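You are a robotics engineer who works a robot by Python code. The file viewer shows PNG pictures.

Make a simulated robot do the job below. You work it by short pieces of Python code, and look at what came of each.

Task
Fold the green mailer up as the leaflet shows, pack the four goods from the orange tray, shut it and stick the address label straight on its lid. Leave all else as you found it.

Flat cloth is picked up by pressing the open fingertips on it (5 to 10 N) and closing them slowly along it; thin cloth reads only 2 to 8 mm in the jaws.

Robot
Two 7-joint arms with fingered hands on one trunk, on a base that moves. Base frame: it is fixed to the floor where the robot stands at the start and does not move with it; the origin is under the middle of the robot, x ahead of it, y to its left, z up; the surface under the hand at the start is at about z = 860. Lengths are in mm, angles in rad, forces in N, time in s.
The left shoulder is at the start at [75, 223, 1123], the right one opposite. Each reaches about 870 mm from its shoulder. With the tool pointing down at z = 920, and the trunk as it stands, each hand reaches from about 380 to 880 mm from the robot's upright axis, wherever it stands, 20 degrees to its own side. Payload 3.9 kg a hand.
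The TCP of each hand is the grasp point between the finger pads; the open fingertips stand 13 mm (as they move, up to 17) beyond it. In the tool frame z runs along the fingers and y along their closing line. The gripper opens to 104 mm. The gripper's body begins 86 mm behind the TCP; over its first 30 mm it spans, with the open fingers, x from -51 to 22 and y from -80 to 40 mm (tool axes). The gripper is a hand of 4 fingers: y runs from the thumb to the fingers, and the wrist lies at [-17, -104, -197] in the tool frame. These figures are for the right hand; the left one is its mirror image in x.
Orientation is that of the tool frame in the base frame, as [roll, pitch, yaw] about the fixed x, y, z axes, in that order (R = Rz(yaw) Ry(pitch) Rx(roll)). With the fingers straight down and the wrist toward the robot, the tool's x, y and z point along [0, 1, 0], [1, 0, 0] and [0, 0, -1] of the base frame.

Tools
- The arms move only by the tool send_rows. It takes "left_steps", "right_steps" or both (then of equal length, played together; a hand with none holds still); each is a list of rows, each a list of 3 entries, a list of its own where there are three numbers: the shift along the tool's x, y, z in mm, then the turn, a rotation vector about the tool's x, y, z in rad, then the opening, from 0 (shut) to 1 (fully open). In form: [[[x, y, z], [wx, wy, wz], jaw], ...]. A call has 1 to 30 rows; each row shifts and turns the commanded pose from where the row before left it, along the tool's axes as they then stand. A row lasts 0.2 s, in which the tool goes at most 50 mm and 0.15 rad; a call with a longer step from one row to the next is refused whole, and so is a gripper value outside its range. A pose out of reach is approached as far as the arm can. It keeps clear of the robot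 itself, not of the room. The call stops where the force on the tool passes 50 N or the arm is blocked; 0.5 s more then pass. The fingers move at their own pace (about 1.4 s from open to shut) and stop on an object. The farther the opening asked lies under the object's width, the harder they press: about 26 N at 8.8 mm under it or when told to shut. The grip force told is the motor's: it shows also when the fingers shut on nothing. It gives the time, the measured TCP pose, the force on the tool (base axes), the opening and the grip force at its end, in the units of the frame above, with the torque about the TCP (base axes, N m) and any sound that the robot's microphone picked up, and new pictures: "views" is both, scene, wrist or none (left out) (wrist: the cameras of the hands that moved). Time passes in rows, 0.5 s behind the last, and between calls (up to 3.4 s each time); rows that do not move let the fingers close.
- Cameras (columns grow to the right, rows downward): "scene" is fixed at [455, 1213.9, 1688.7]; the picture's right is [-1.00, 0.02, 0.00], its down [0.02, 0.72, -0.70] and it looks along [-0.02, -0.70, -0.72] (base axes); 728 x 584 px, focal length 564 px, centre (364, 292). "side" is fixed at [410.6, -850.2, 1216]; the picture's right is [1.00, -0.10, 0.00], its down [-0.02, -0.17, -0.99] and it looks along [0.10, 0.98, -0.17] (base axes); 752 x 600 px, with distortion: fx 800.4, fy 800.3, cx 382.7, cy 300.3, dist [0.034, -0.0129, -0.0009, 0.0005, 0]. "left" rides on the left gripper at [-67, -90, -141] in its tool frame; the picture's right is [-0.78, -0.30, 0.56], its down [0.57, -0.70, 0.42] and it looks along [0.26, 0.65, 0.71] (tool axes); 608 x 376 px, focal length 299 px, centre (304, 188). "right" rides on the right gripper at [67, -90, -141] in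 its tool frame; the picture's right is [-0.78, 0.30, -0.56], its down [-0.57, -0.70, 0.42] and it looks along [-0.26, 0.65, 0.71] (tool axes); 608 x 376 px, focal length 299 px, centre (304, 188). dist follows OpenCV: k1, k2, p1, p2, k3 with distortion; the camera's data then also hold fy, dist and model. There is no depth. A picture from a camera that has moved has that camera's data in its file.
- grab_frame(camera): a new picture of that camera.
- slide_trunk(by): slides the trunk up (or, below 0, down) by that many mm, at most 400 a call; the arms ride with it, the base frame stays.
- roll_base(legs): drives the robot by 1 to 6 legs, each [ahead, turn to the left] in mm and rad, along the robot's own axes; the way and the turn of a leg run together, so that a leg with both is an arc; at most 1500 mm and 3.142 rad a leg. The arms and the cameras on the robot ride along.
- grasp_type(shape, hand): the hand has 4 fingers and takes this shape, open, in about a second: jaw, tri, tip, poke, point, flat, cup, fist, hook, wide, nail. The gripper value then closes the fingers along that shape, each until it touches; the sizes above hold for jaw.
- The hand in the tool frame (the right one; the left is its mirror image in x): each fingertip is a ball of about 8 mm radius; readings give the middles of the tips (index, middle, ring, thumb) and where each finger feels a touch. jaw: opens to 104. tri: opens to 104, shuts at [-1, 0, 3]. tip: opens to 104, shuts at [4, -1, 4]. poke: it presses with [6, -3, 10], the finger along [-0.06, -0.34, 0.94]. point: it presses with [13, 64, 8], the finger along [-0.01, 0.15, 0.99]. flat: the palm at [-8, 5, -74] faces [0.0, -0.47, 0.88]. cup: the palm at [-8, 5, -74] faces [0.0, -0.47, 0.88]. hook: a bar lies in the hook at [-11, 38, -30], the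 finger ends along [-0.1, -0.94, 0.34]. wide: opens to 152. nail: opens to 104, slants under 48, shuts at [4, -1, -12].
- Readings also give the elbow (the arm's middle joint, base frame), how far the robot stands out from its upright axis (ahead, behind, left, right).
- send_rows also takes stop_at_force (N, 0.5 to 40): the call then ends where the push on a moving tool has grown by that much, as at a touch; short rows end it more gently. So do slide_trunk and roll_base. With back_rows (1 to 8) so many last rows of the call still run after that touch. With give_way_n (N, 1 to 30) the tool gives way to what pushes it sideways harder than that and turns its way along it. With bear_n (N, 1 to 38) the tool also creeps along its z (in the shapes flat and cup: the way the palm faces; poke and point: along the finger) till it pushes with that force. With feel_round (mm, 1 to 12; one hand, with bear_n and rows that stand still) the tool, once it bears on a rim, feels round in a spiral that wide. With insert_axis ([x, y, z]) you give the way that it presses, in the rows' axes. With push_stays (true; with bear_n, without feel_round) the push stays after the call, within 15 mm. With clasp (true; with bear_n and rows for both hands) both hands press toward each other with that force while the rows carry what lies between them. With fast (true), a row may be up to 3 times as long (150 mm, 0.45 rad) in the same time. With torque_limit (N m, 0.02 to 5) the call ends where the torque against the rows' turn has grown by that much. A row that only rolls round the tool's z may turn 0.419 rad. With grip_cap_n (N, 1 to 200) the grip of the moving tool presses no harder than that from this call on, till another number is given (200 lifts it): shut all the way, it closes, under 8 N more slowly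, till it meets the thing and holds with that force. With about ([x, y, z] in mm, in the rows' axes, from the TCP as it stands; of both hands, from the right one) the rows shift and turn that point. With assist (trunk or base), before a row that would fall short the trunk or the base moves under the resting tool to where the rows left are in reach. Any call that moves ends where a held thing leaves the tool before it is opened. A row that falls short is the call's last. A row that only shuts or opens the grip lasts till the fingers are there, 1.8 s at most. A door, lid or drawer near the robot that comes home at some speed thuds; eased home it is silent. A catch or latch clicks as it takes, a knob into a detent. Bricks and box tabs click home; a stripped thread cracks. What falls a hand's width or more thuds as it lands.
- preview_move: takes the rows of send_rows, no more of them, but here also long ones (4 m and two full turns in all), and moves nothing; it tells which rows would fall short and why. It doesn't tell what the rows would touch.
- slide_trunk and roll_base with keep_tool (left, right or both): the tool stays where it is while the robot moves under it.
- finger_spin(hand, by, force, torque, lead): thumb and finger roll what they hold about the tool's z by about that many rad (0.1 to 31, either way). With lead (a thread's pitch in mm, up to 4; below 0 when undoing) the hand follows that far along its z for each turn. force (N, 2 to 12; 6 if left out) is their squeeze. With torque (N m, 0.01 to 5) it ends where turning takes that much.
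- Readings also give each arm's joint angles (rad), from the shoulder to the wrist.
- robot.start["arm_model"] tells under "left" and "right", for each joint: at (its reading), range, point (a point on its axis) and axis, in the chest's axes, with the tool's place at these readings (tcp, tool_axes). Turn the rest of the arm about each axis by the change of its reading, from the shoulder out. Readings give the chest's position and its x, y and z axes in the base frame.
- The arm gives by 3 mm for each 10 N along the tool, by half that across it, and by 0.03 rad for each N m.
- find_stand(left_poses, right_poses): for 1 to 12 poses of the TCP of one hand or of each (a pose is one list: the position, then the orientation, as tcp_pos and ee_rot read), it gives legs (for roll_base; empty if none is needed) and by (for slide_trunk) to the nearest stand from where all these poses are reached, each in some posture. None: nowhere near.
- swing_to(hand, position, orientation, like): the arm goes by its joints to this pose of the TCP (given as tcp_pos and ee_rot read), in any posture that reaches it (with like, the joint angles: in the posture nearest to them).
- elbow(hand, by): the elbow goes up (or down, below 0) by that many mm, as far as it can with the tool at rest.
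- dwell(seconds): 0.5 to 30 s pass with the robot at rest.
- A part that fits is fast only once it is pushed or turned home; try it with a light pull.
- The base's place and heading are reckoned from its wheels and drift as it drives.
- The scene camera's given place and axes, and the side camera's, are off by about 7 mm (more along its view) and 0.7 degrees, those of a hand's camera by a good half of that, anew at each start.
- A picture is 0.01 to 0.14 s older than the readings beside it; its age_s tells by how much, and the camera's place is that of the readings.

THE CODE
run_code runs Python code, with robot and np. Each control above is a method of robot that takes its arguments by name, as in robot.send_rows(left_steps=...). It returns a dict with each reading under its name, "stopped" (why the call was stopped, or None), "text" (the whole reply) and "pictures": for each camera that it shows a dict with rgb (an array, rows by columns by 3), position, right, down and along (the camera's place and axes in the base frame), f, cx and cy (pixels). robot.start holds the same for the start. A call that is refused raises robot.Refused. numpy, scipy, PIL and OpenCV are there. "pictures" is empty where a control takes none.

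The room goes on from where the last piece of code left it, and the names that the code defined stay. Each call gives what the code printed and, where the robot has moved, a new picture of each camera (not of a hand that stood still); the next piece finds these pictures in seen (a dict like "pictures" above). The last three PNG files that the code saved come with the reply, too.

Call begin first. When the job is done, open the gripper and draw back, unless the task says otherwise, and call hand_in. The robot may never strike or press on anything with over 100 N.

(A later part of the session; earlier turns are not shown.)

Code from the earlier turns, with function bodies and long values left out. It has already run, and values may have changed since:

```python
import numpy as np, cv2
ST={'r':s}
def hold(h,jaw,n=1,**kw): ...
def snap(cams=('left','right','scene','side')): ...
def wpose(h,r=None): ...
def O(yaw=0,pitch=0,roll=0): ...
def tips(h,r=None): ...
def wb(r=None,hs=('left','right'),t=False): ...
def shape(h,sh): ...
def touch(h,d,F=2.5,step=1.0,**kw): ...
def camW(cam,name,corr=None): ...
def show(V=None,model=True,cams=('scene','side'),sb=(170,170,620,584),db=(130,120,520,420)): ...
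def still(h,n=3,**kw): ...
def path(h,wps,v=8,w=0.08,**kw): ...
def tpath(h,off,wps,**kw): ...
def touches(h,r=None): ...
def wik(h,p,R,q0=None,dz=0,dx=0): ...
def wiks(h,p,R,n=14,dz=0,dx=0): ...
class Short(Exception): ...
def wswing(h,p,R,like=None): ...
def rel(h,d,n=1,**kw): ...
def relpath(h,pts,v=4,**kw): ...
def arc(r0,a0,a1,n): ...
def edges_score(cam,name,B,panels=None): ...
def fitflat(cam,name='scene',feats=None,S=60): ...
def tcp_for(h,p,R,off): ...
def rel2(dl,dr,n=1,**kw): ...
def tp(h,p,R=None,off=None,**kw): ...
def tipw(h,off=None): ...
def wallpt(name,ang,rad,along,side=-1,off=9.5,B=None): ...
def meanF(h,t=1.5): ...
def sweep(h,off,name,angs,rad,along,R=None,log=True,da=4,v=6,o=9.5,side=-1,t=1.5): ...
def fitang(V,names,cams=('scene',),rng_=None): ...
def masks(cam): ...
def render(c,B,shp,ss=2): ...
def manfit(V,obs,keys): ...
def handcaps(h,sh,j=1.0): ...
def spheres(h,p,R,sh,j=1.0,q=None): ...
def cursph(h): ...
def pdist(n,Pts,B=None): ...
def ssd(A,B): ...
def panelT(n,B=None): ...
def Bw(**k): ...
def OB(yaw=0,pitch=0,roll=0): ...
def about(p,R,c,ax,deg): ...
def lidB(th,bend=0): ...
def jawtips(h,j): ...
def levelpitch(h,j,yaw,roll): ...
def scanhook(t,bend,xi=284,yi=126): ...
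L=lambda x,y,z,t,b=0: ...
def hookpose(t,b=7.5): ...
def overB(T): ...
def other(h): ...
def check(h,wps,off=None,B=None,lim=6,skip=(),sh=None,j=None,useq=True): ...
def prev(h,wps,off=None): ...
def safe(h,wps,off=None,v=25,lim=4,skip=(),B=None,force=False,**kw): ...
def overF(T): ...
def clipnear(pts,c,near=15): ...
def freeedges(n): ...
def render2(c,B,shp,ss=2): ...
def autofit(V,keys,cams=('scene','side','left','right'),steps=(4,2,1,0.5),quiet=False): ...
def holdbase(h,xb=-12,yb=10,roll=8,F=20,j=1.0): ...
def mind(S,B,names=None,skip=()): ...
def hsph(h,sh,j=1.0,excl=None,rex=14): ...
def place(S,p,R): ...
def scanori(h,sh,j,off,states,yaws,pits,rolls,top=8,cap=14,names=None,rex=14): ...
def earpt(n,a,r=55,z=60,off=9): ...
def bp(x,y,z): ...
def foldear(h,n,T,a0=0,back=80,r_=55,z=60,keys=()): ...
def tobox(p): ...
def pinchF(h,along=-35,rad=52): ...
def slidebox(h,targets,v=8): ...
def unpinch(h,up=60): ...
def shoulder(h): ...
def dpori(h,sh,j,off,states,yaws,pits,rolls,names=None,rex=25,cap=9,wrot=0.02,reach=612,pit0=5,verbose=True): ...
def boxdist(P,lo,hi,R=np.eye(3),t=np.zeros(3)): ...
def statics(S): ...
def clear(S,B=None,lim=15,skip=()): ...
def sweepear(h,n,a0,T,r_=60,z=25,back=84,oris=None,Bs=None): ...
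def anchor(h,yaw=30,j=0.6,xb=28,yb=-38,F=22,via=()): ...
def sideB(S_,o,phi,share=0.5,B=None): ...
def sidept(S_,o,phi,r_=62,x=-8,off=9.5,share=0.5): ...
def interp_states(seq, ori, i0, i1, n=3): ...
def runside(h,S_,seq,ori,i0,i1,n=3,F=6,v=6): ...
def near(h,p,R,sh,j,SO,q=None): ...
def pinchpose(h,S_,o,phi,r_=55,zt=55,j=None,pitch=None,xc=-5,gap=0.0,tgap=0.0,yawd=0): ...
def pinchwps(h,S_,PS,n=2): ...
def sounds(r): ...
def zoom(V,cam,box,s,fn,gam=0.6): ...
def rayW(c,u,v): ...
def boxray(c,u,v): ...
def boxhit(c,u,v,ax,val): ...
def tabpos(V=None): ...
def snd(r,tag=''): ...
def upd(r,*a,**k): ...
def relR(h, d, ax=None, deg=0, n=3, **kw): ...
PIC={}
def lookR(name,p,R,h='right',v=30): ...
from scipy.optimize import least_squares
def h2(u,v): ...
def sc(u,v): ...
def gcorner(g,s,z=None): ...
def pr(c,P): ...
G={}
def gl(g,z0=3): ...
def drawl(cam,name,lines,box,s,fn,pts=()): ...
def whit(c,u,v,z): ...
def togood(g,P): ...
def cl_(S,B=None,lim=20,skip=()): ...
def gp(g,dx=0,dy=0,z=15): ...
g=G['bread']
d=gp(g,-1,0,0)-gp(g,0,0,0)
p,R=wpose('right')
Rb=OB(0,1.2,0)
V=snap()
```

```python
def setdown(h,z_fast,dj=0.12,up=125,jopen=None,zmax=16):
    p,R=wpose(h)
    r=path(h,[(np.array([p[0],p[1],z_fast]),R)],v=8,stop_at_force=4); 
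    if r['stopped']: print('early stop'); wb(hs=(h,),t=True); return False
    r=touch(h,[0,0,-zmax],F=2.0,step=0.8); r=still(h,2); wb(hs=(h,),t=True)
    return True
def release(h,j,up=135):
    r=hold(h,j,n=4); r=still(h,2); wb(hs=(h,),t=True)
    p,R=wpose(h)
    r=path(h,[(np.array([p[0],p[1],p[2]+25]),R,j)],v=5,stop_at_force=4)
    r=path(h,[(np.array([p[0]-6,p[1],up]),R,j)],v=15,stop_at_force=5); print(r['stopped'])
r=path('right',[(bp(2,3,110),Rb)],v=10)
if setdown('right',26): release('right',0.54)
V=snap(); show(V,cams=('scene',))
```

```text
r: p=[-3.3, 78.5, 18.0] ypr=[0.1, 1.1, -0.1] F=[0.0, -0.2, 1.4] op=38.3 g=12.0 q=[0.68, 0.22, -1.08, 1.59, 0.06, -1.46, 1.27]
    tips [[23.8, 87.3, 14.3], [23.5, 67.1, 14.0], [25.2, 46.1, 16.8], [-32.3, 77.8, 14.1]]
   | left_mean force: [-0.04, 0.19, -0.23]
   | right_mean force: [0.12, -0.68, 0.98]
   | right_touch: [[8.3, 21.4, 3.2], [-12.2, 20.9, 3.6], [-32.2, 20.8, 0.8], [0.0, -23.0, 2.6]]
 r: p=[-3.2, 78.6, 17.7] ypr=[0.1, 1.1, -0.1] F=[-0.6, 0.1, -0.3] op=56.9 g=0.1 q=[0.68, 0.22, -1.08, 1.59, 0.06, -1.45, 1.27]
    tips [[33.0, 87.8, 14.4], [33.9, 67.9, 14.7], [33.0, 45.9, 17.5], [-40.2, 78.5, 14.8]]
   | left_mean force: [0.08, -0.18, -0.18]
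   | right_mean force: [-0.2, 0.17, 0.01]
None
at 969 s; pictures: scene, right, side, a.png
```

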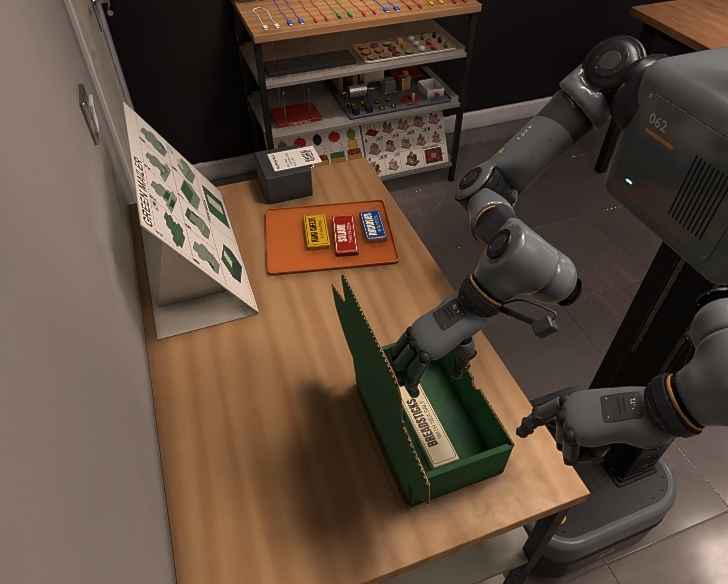

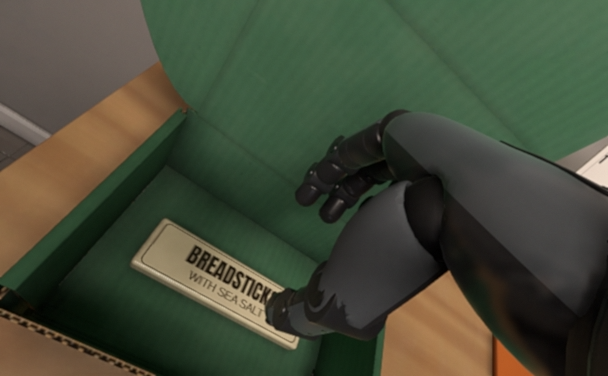

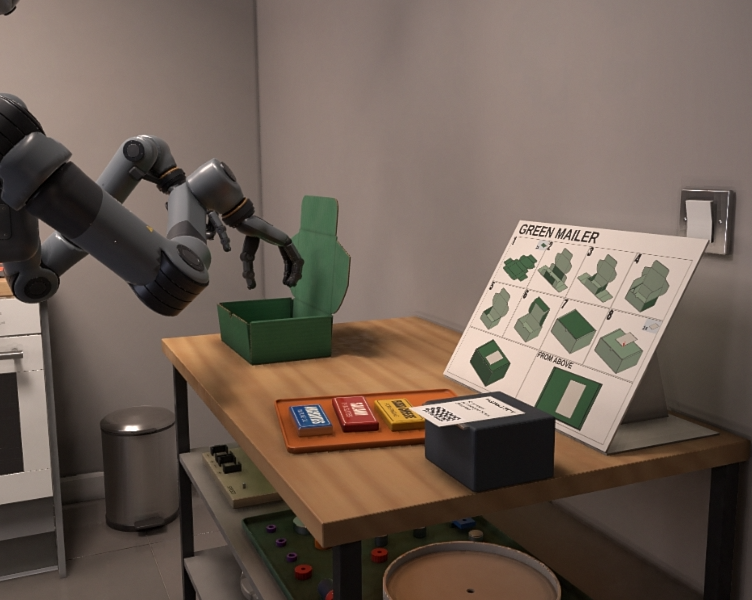

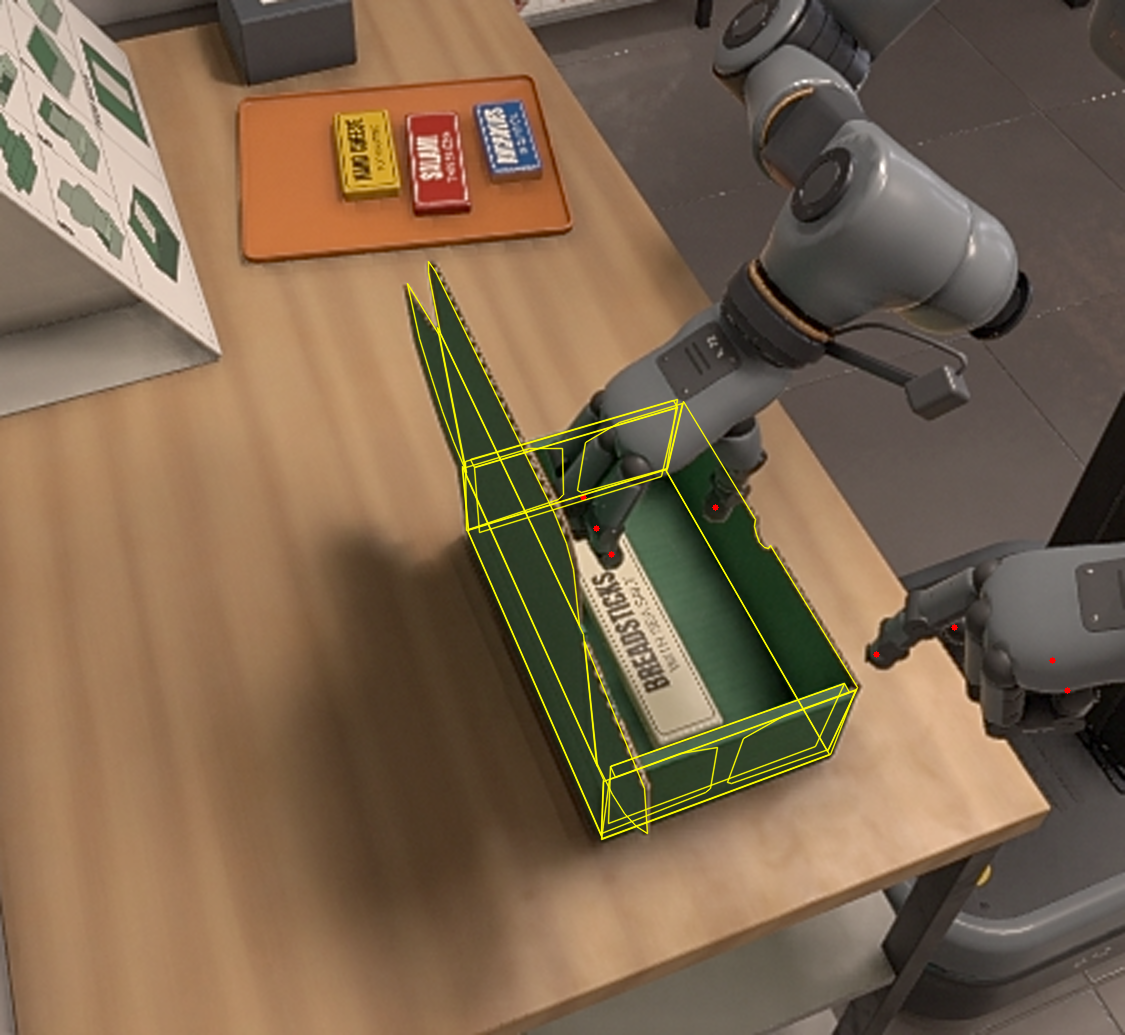

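```python
g=G['salami']
r=safe('right',[(bp(-10,-130,150),O(20,1,0)),(np.array([-30,-300,150.]),O(55,1,0)),(gp(g,0,0,120),O(g[2]+90,0,0))],v=25,lim=5,skip=('tray',))
r=shape('right','wide'); r=still('right',3); wb(hs=('right',)); print(ST['r']['right_fingertips'])
for j in (0.92,0.83,0.72,0.64):
    r=hold('right',j,n=4); print(j,ST['r']['right_opening'],ST['r']['right_fingertips'])
```

```text
check right: other arm 81, ik 0.000, margin 0.29, q_end [0.26, 1.07, 0.05, 1.59, 1.69, -1.61, -1.12] {}
 r: p=[-35.1, -416.6, 122.0] ypr=[75.3, 0.0, 0.0] F=[0.4, 0.6, 0.2] op=151.3 g=0.1 q=[0.26, 1.07, 0.05, 1.6, 1.68, -1.61, -1.11]
   | left_mean force: [0.2, 0.55, 0.26]
   | right_mean force: [0.3, -0.01, 0.13]
[[15.4, 82.4, -13.8], [-10.9, 83.2, -12.5], [-36.1, 83.5, -15.9], [0.2, -83.9, -14.1]]
0.92 138.9 [[13.5, 77.4, -8.6], [-10.9, 77.7, -8.1], [-36.4, 77.3, -11.3], [0.1, -77.6, -10.2]]
0.83 124.7 [[13.2, 69.7, -3.4], [-10.3, 70.4, -3.3], [-36.0, 70.8, -5.8], [0.6, -68.9, -3.5]]
0.72 108.8 [[13.8, 61.9, 1.0], [-11.6, 61.5, 3.6], [-35.4, 62.0, -1.6], [0.2, -63.0, 0.4]]
0.64 94.4 [[12.1, 56.2, 4.9], [-11.4, 56.5, 4.4], [-34.9, 56.9, 0.5], [-0.1, -57.2, 2.2]]
at 982 s; pictures: scene, right, side
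```

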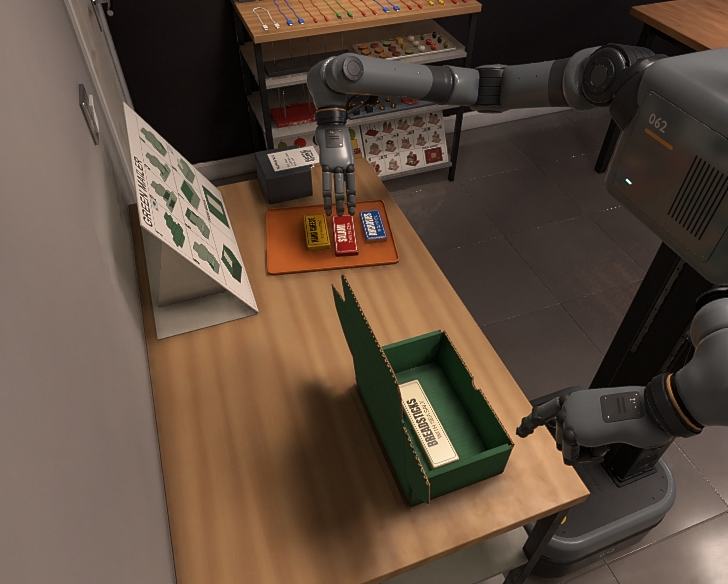

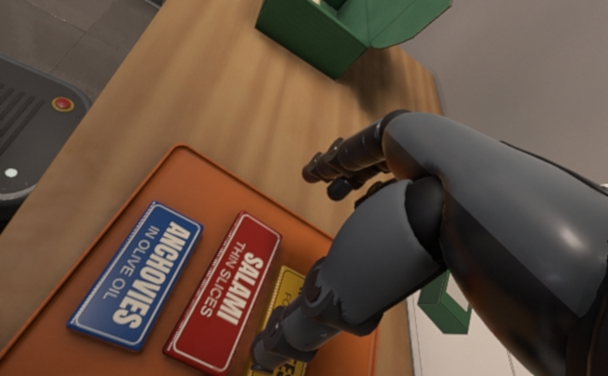

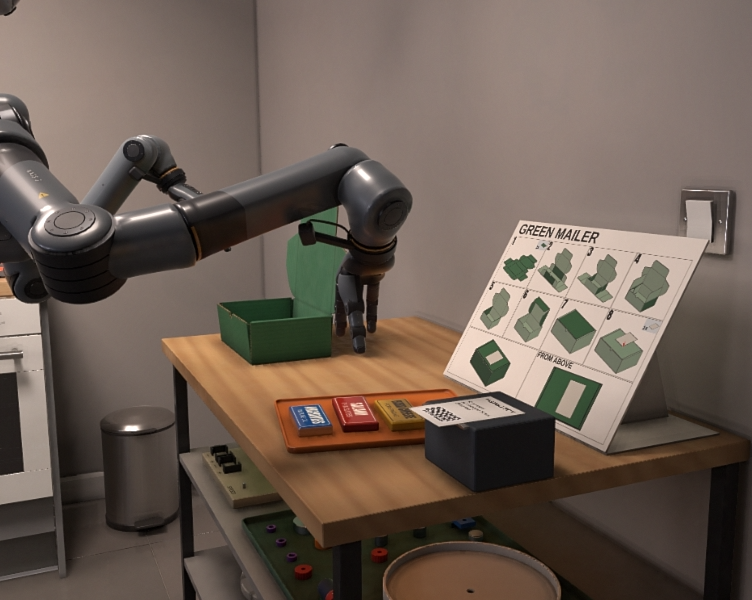

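```python
Rg=O(g[2]+90,0,0)
r=path('right',[(gp(g,1,0,80),Rg,0.93),(gp(g,1,0,32),Rg,0.93)],v=12,stop_at_force=4); r=still('right',3); wb(hs=('right',),t=True)
print([togood(g,t) for t in tips('right')])
V=snap(); drawl(V['right'],'right',sum([gl(G[k],4.5) for k in ('salami','cheese','anch')],[]),(0,0,608,376),2,'a.png');
```

```text
r: p=[-34.5, -418.6, 31.7] ypr=[75.3, 0.0, 0.0] F=[-0.8, 0.2, -0.2] op=140.7 g=0.1 q=[0.24, 0.97, -0.04, 1.48, 1.59, -1.51, -1.26]
    tips [[-28.0, -341.1, 41.5], [-3.9, -345.4, 40.0], [21.3, -351.5, 43.7], [-54.3, -495.5, 42.6]]
   | left_mean force: [-0.05, -0.08, -0.34]
   | right_mean force: [0.08, -0.22, 0.1]
[array([-11.7,  76.1]), array([12.6, 78.2]), array([38.6, 78.7]), array([  2.3, -79.9])]
at 987 s; pictures: scene, right, side, a.png
```

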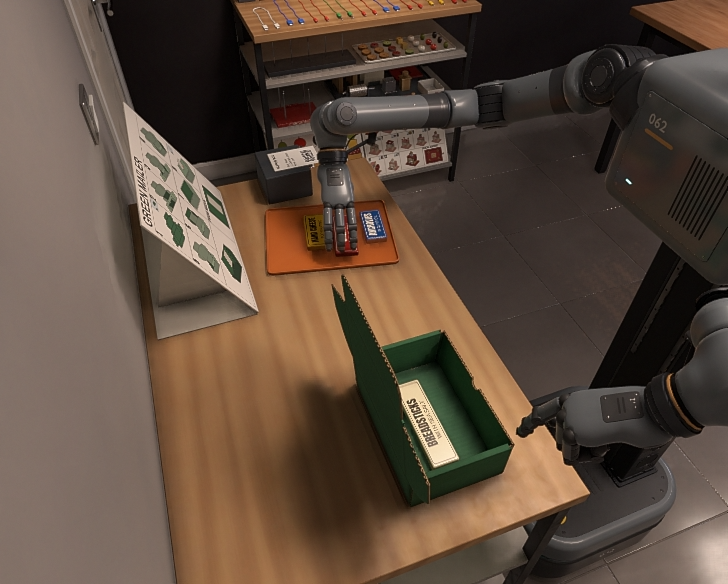

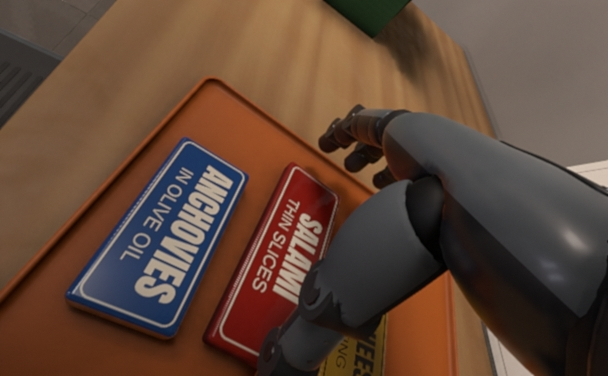

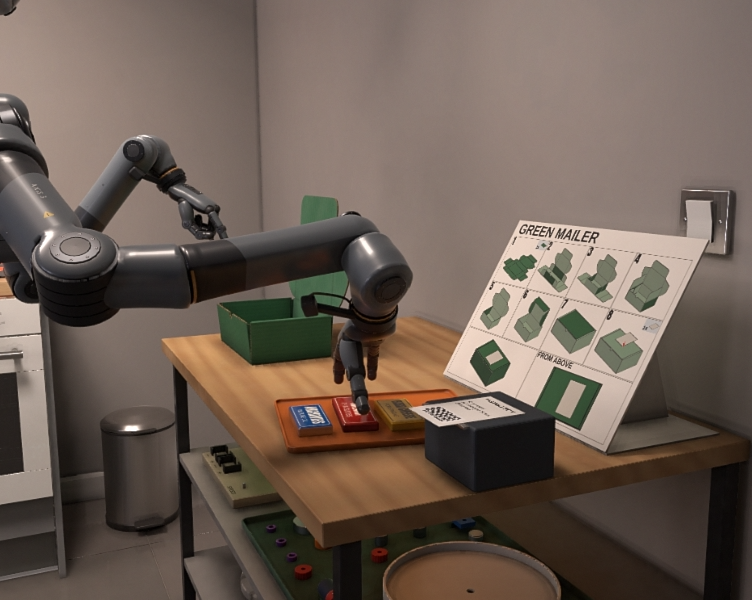

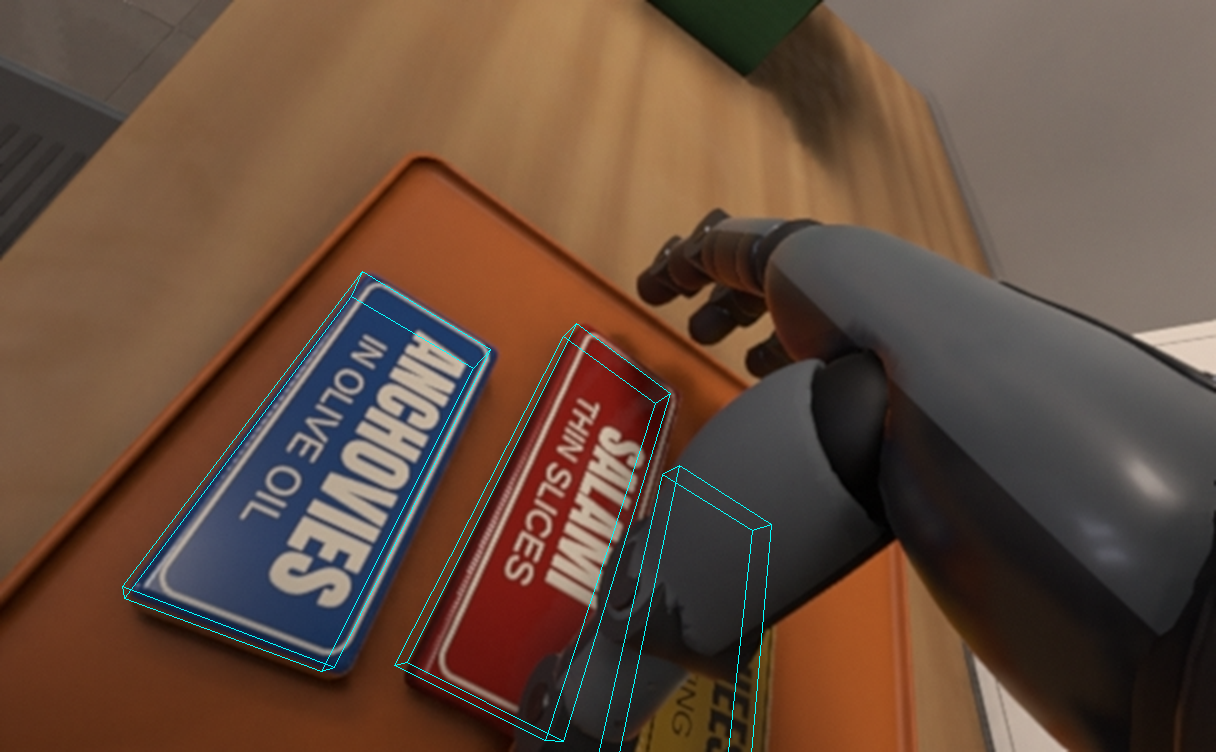

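```python
r=path('right',[(gp(g,3,-2,26),Rg,0.965),(gp(g,3,-2,11),Rg,0.965)],v=3,stop_at_force=3); print(r['stopped']); r=still('right',2); wb(hs=('right',),t=True)
r=hold('right',0.78,n=6,grip_cap_n=12); r=still('right',2); wb(hs=('right',),t=True)
```

```text
None
 r: p=[-34.7, -420.3, 9.6] ypr=[75.3, 0.0, 0.0] F=[0.1, 0.1, -0.6] op=146.7 g=0.0 q=[0.24, 0.95, -0.07, 1.43, 1.57, -1.49, -1.3]
    tips [[-28.6, -338.6, 21.8], [-3.7, -345.2, 20.8], [20.7, -352.1, 23.5], [-55.9, -499.6, 22.3]]
   | left_mean force: [0.09, -0.31, 0.04]
   | right_mean force: [-0.01, -0.13, 0.01]
 r: p=[-33.8, -420.2, 11.8] ypr=[75.3, 0.3, -0.1] F=[0.9, 0.7, 2.6] op=129.3 g=11.9 q=[0.24, 0.95, -0.07, 1.43, 1.57, -1.49, -1.3]
    tips [[-29.7, -347.9, 17.3], [-4.4, -353.9, 16.5], [17.9, -364.2, 16.6], [-52.2, -489.7, 15.9]]
   | left_mean force: [-0.18, -0.03, -0.1]
   | right_mean force: [-0.6, 0.74, 3.14]
   | right_touch: [[13.9, 64.9, -5.7], [-11.1, 66.1, -4.4], -, [0.3, -65.7, -6.1]]
at 992 s; pictures: scene, right, side
```

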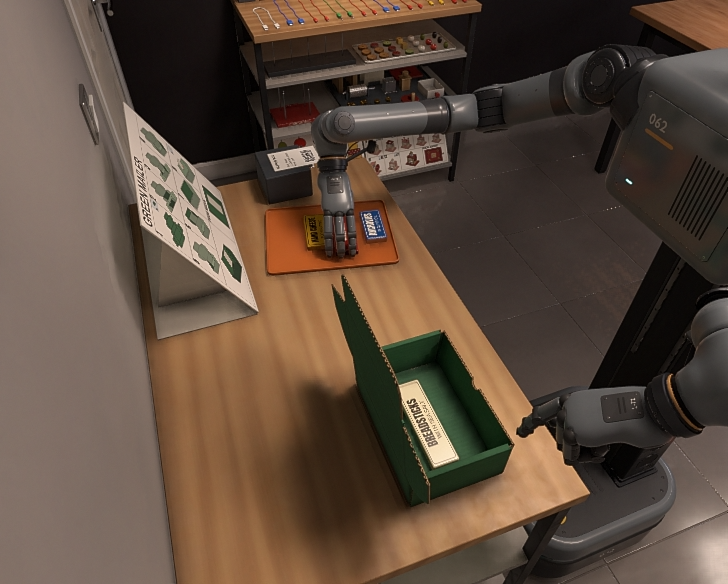

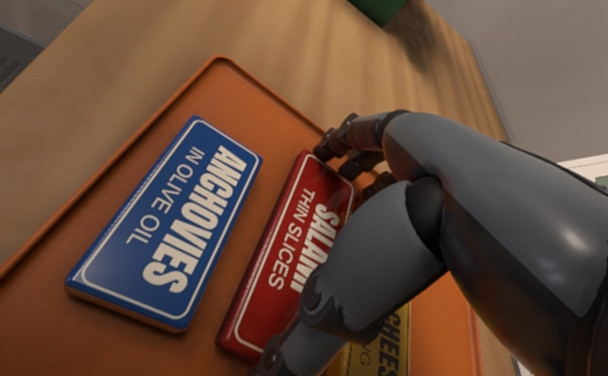

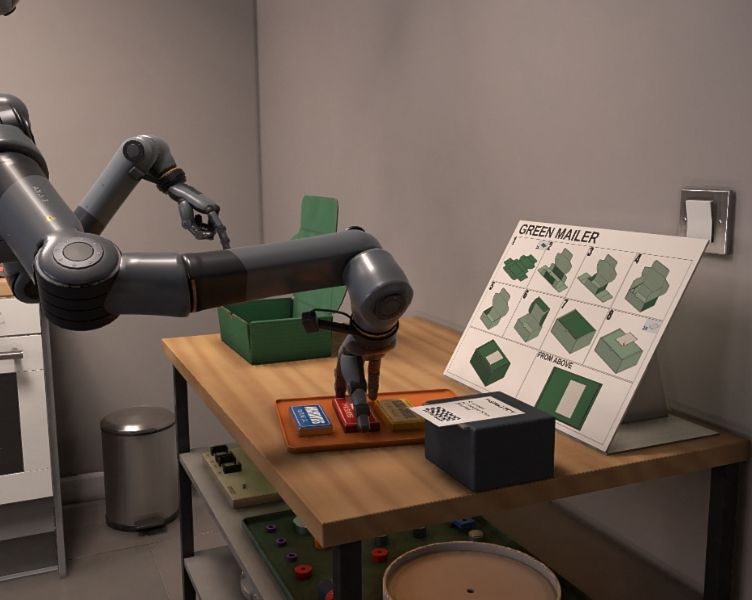

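```python
r=hold('right',0.91,n=3)
p,R=wpose('right')
r=path('right',[(np.array([p[0],p[1],7.5]),Rg,0.91)],v=1.5,stop_at_force=3); print(r['stopped'])
r=hold('right',0.78,n=5,grip_cap_n=12); r=still('right',2); wb(hs=('right',),t=True)
r=rel('right',[0,0,28],n=5); r=still('right',3); wb(hs=('right',),t=True)
```

```text
None
 r: p=[-33.7, -419.5, 9.0] ypr=[75.1, 0.0, 0.1] F=[-0.4, 0.0, 2.3] op=129.8 g=12.0 q=[0.24, 0.94, -0.07, 1.43, 1.57, -1.48, -1.3]
    tips [[-28.7, -347.5, 14.6], [-5.0, -354.3, 12.1], [16.7, -364.5, 12.9], [-52.0, -490.7, 13.7]]
   | left_mean force: [-0.3, 0.11, 0.2]
   | right_mean force: [0.23, 0.4, 2.33]
   | right_touch: [[13.5, 64.8, -8.5], [-11.5, 65.7, -1.9], -, [0.4, -64.5, -7.9]]
 r: p=[-34.0, -420.1, 36.3] ypr=[75.3, -0.2, 0.1] F=[0.4, -0.1, 0.2] op=118.6 g=0.0 q=[0.25, 0.97, -0.04, 1.48, 1.59, -1.52, -1.25]
    tips [[-30.1, -352.7, 36.1], [-5.6, -357.8, 35.8], [16.8, -363.6, 39.9], [-50.8, -484.9, 39.5]]
   | left_mean force: [-0.13, 0.01, 0.1]
   | right_mean force: [-0.19, -0.29, -0.04]
at 999 s; pictures: scene, right, side
```

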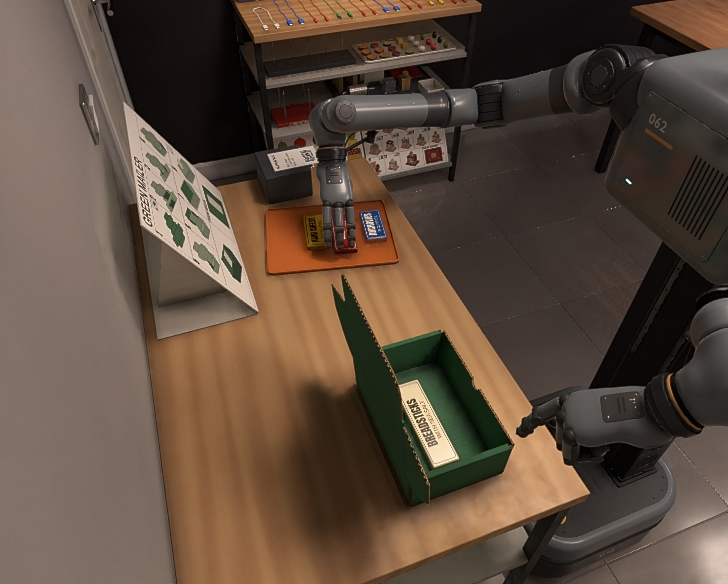

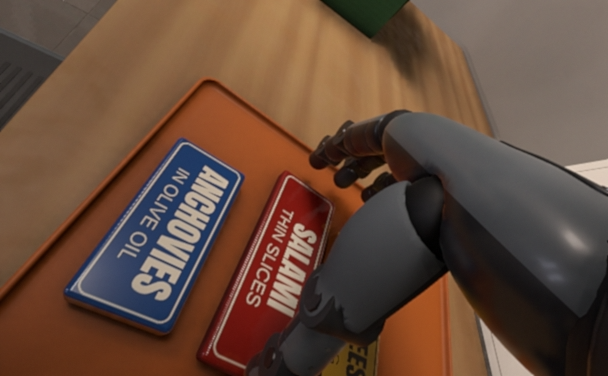

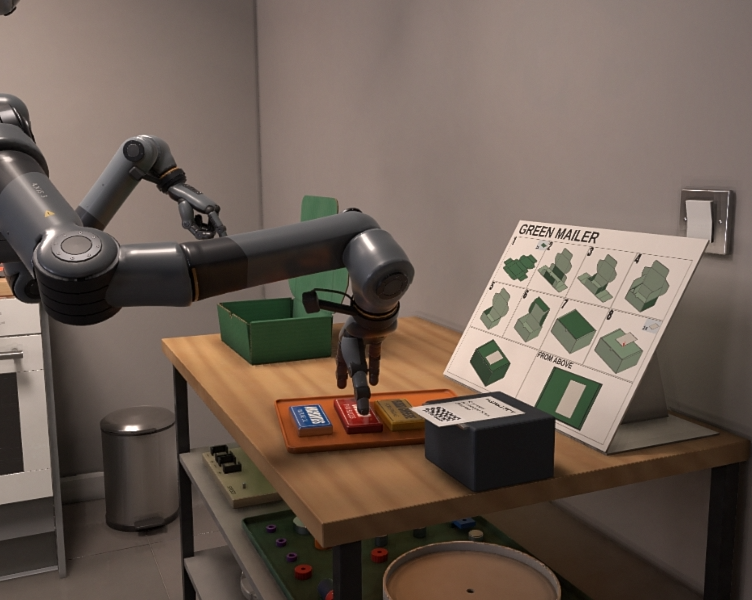

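```python
r=safe('right',[(np.array([-30,-440,110.]),Rg,0.85)],v=15,lim=3,skip=('tray',)); r=still('right',2)
V=snap(); PIC['t3']=V
LL=sum([gl(G[k],4.5) for k in ('salami','cheese','anch')],[])
drawl(V['right'],'right',LL,(0,100,400,376),3,'a.png')
drawl(V['scene'],'scene',LL,(255,190,410,285),7,'c.png');
```

```text
check right: other arm 330, ik 0.000, margin 0.37, q_end [0.3, 1.06, 0.03, 1.49, 1.67, -1.63, -1.19] {}
at 1001 s; pictures: scene, right, side, a.png, c.png
```

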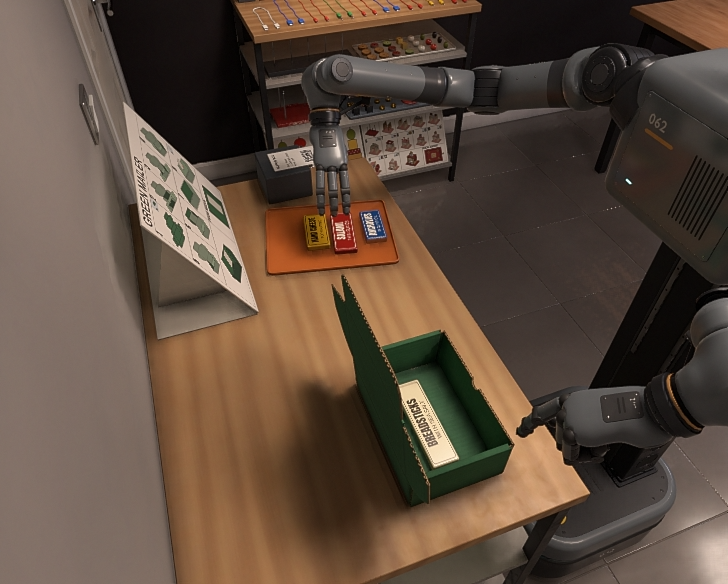

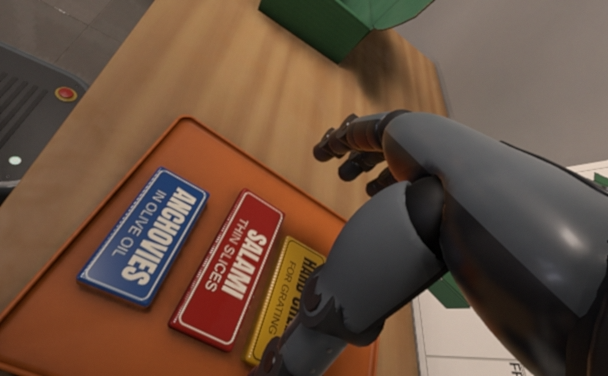

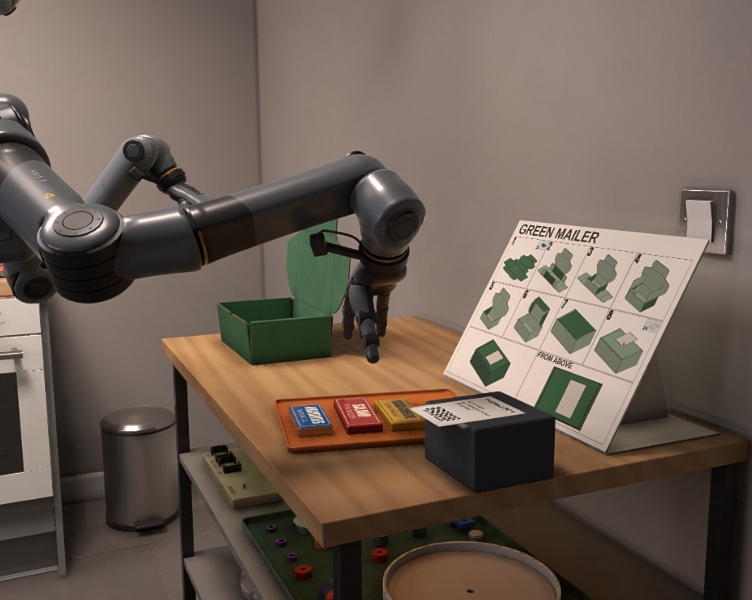

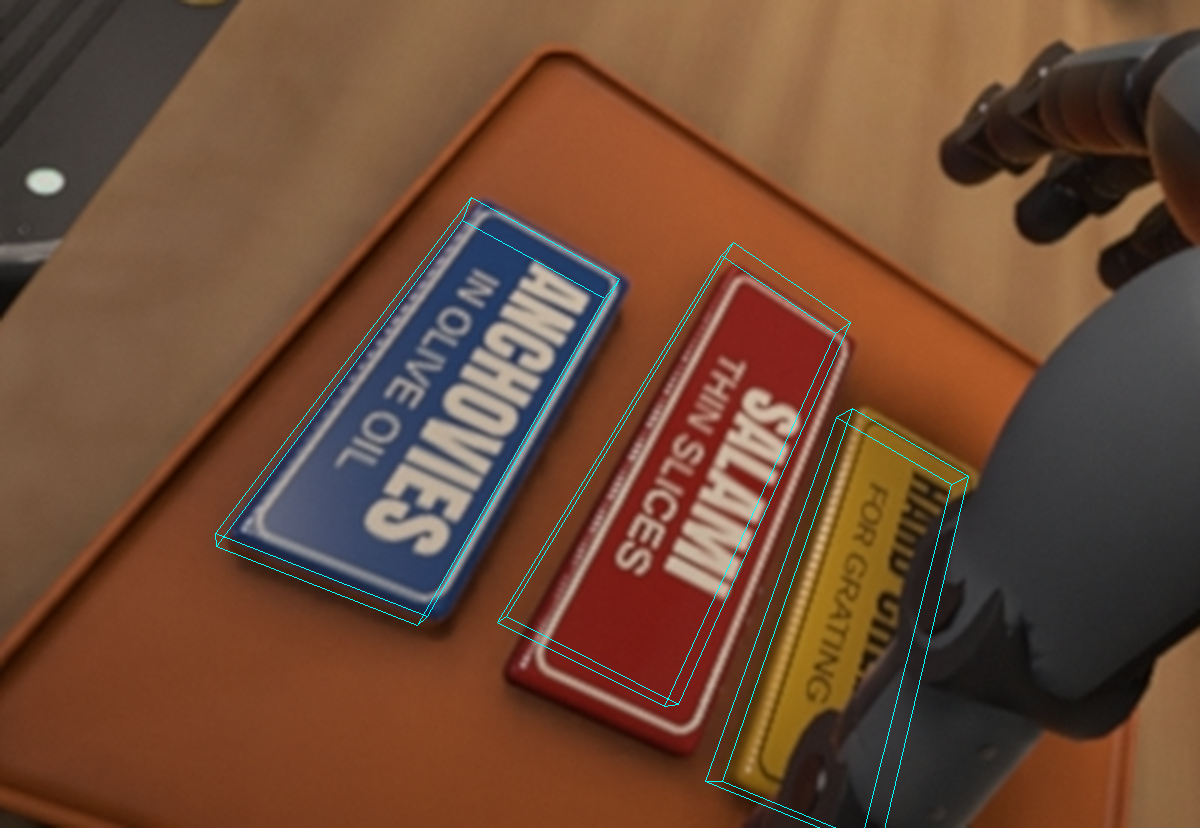

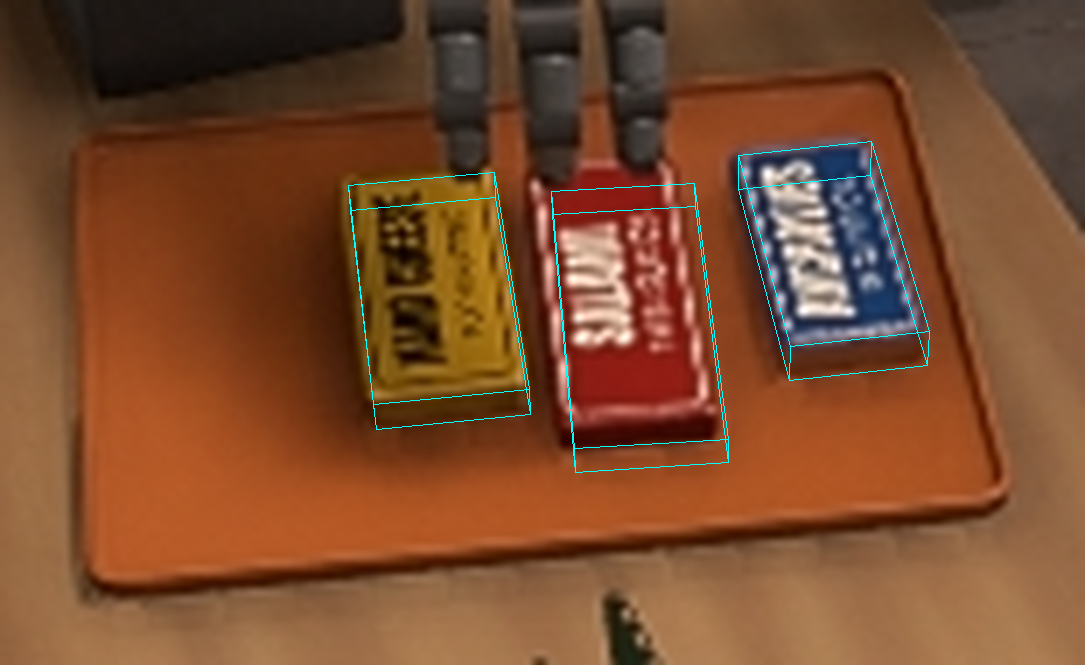

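```python
c3=camW(PIC['t3']['right'],'right')
def z3(u,v): return ((u+0.5)/3-0.5,100+(v+0.5)/3-0.5)
def refit(nm,obs,fixed=None):
    g0=G[nm].copy(); g0[5]=18
    if fixed is not None: g0[3:5]=fixed
    s=least_squares(lambda q:np.concatenate([pr(c,gcorner(np.r_[q,g0[3:]],sg))-np.array(uv) for c,sg,uv in obs]),g0[:3])
    G[nm]=np.r_[s.x,g0[3:]]; print(nm,np.round(G[nm],1),'rms',round(np.sqrt(np.mean(s.fun**2)),2))
refit('salami',[(c3,(-1,1),z3(728,262)),(c3,(1,1),z3(856,345)),(c3,(1,-1),z3(692,752)),(c3,(-1,-1),z3(503,672))],(47,128))
refit('cheese',[(c3,(-1,1),z3(862,405)),(c3,(1,1),z3(978,468)),(c3,(-1,-1),z3(730,790))],(48,109))
refit('anch',[(c3,(-1,1),z3(478,200)),(c3,(1,1),z3(630,281)),(c3,(1,-1),z3(445,622)),(c3,(-1,-1),z3(222,540))],(45,98))
g=G['cheese']; Rg=O(g[2]+90,0,0)
r=safe('right',[(gp(g,2,0,70),Rg,0.82),(gp(g,2,0,28),Rg,0.82)],v=10,lim=3,skip=('tray',))
r=path('right',[(gp(g,2,0,14),Rg,0.82)],v=2,stop_at_force=3); print(r['stopped']); wb(hs=('right',),t=True)
r=hold('right',0.67,n=5,grip_cap_n=6); r=still('right',2); wb(hs=('right',),t=True)
```

```text
salami [ -34.5 -428.   -13.2   47.   128.    18. ] rms 1.23
cheese [  21.4 -451.8  -10.9   48.   109.    18. ] rms 1.58
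anch [-103.  -424.8   -9.9   45.    98.    18. ] rms 1.16
check right: other arm 329, ik 0.001, margin 0.35, q_end [0.6, 0.9, -0.19, 0.97, 1.53, -1.61, -1.51] {}
None
 r: p=[23.3, -452.2, 14.4] ypr=[79.1, 0.1, -0.2] F=[0.1, -0.3, -0.4] op=125.8 g=0.0 q=[0.61, 0.87, -0.19, 0.92, 1.52, -1.59, -1.56]
    tips [[23.9, -382.2, 19.1], [47.4, -384.6, 17.5], [72.3, -390.4, 21.0], [9.5, -522.6, 19.0]]
 r: p=[23.4, -453.5, 13.9] ypr=[79.1, -0.0, -0.3] F=[0.5, -0.6, 2.8] op=110.7 g=6.0 q=[0.61, 0.87, -0.19, 0.93, 1.51, -1.59, -1.55]
    tips [[23.0, -389.0, 13.7], [46.3, -393.7, 12.5], [68.9, -403.2, 13.1], [11.8, -513.5, 13.7]]
   | left_mean force: [-0.33, -0.01, -0.55]
   | right_mean force: [-0.07, -0.31, 1.9]
   | right_touch: [[13.4, 56.1, -4.2], [-10.6, 56.9, 2.1], -, [0.2, -53.2, -4.5]]
at 1008 s; pictures: scene, right, side
```

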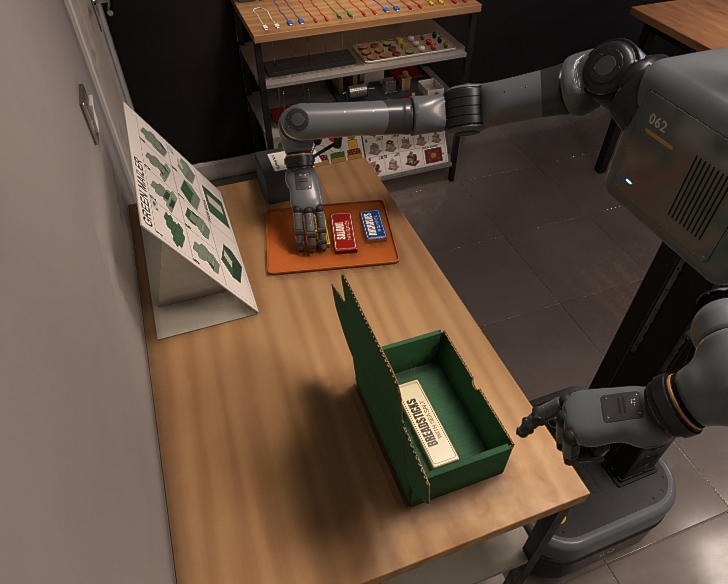

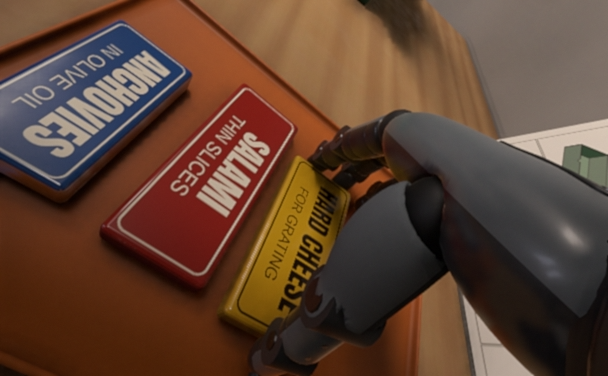

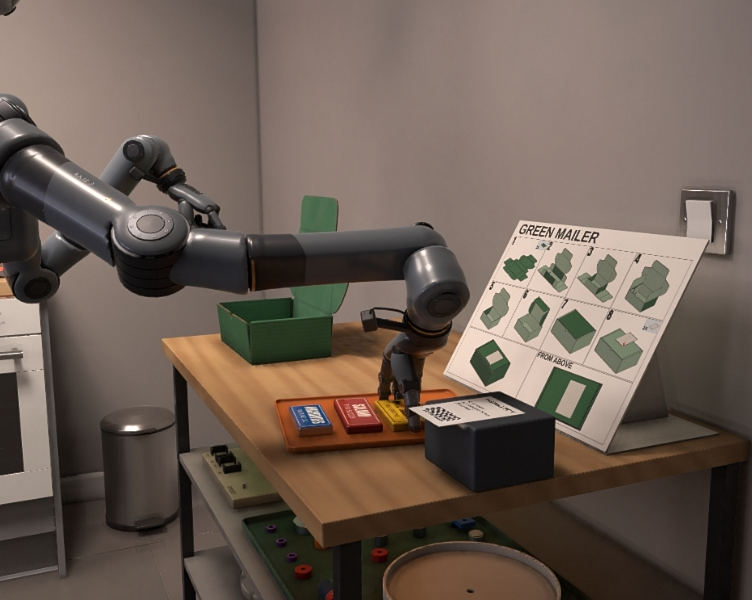

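```python
d=gp(g,1,0,0)-gp(g,0,0,0)
r=rel('right',[0,0,0.8],n=1)
r=rel('right',d*28,n=8,stop_at_force=4); print(r['stopped']); r=still('right',2); wb(hs=('right',),t=True)
r=hold('right',0.83,n=4)
r=rel('right',[-8,5,30],n=4,stop_at_force=4)
gs=G['salami']
r=safe('right',[(np.array([0,-420,110.]),O(60,0,0)),(gp(gs,20,-30,150),O(10,-10,0))],v=20,lim=3,skip=('tray',))
r=shape('right','jaw'); r=still('right',3)
V=snap(); PIC['t4']=V
G['cheese'][:2]+=d[:2]*28
LL=sum([gl(G[k],4.5) for k in ('salami','cheese','anch')],[])
drawl(V['right'],'right',LL,(0,100,400,376),3,'a.png')
drawl(V['scene'],'scene',LL,(255,190,410,285),7,'c.png');
```

```text
None
 r: p=[51.7, -457.4, 13.9] ypr=[79.1, -0.0, -0.2] F=[-0.4, -0.5, 0.4] op=109.9 g=5.4 q=[0.86, 0.8, -0.27, 0.55, 1.46, -1.59, -1.71]
    tips [[51.2, -393.0, 13.7], [74.6, -397.7, 12.5], [97.2, -407.2, 13.0], [40.2, -517.1, 12.5]]
   | left_mean force: [0.28, 0.13, -0.28]
   | right_mean force: [-0.05, -0.11, 0.44]
   | right_touch: [[13.5, 57.0, -3.2], [-10.9, 57.3, 1.6], -, [-0.1, -53.0, -2.4]]
check right: other arm 329, ik 0.000, margin 0.39, q_end [0.11, 1.12, 0.11, 1.84, 1.14, -1.42, 0.07] {}
at 1020 s; pictures: scene, right, side, a.png, c.png
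```

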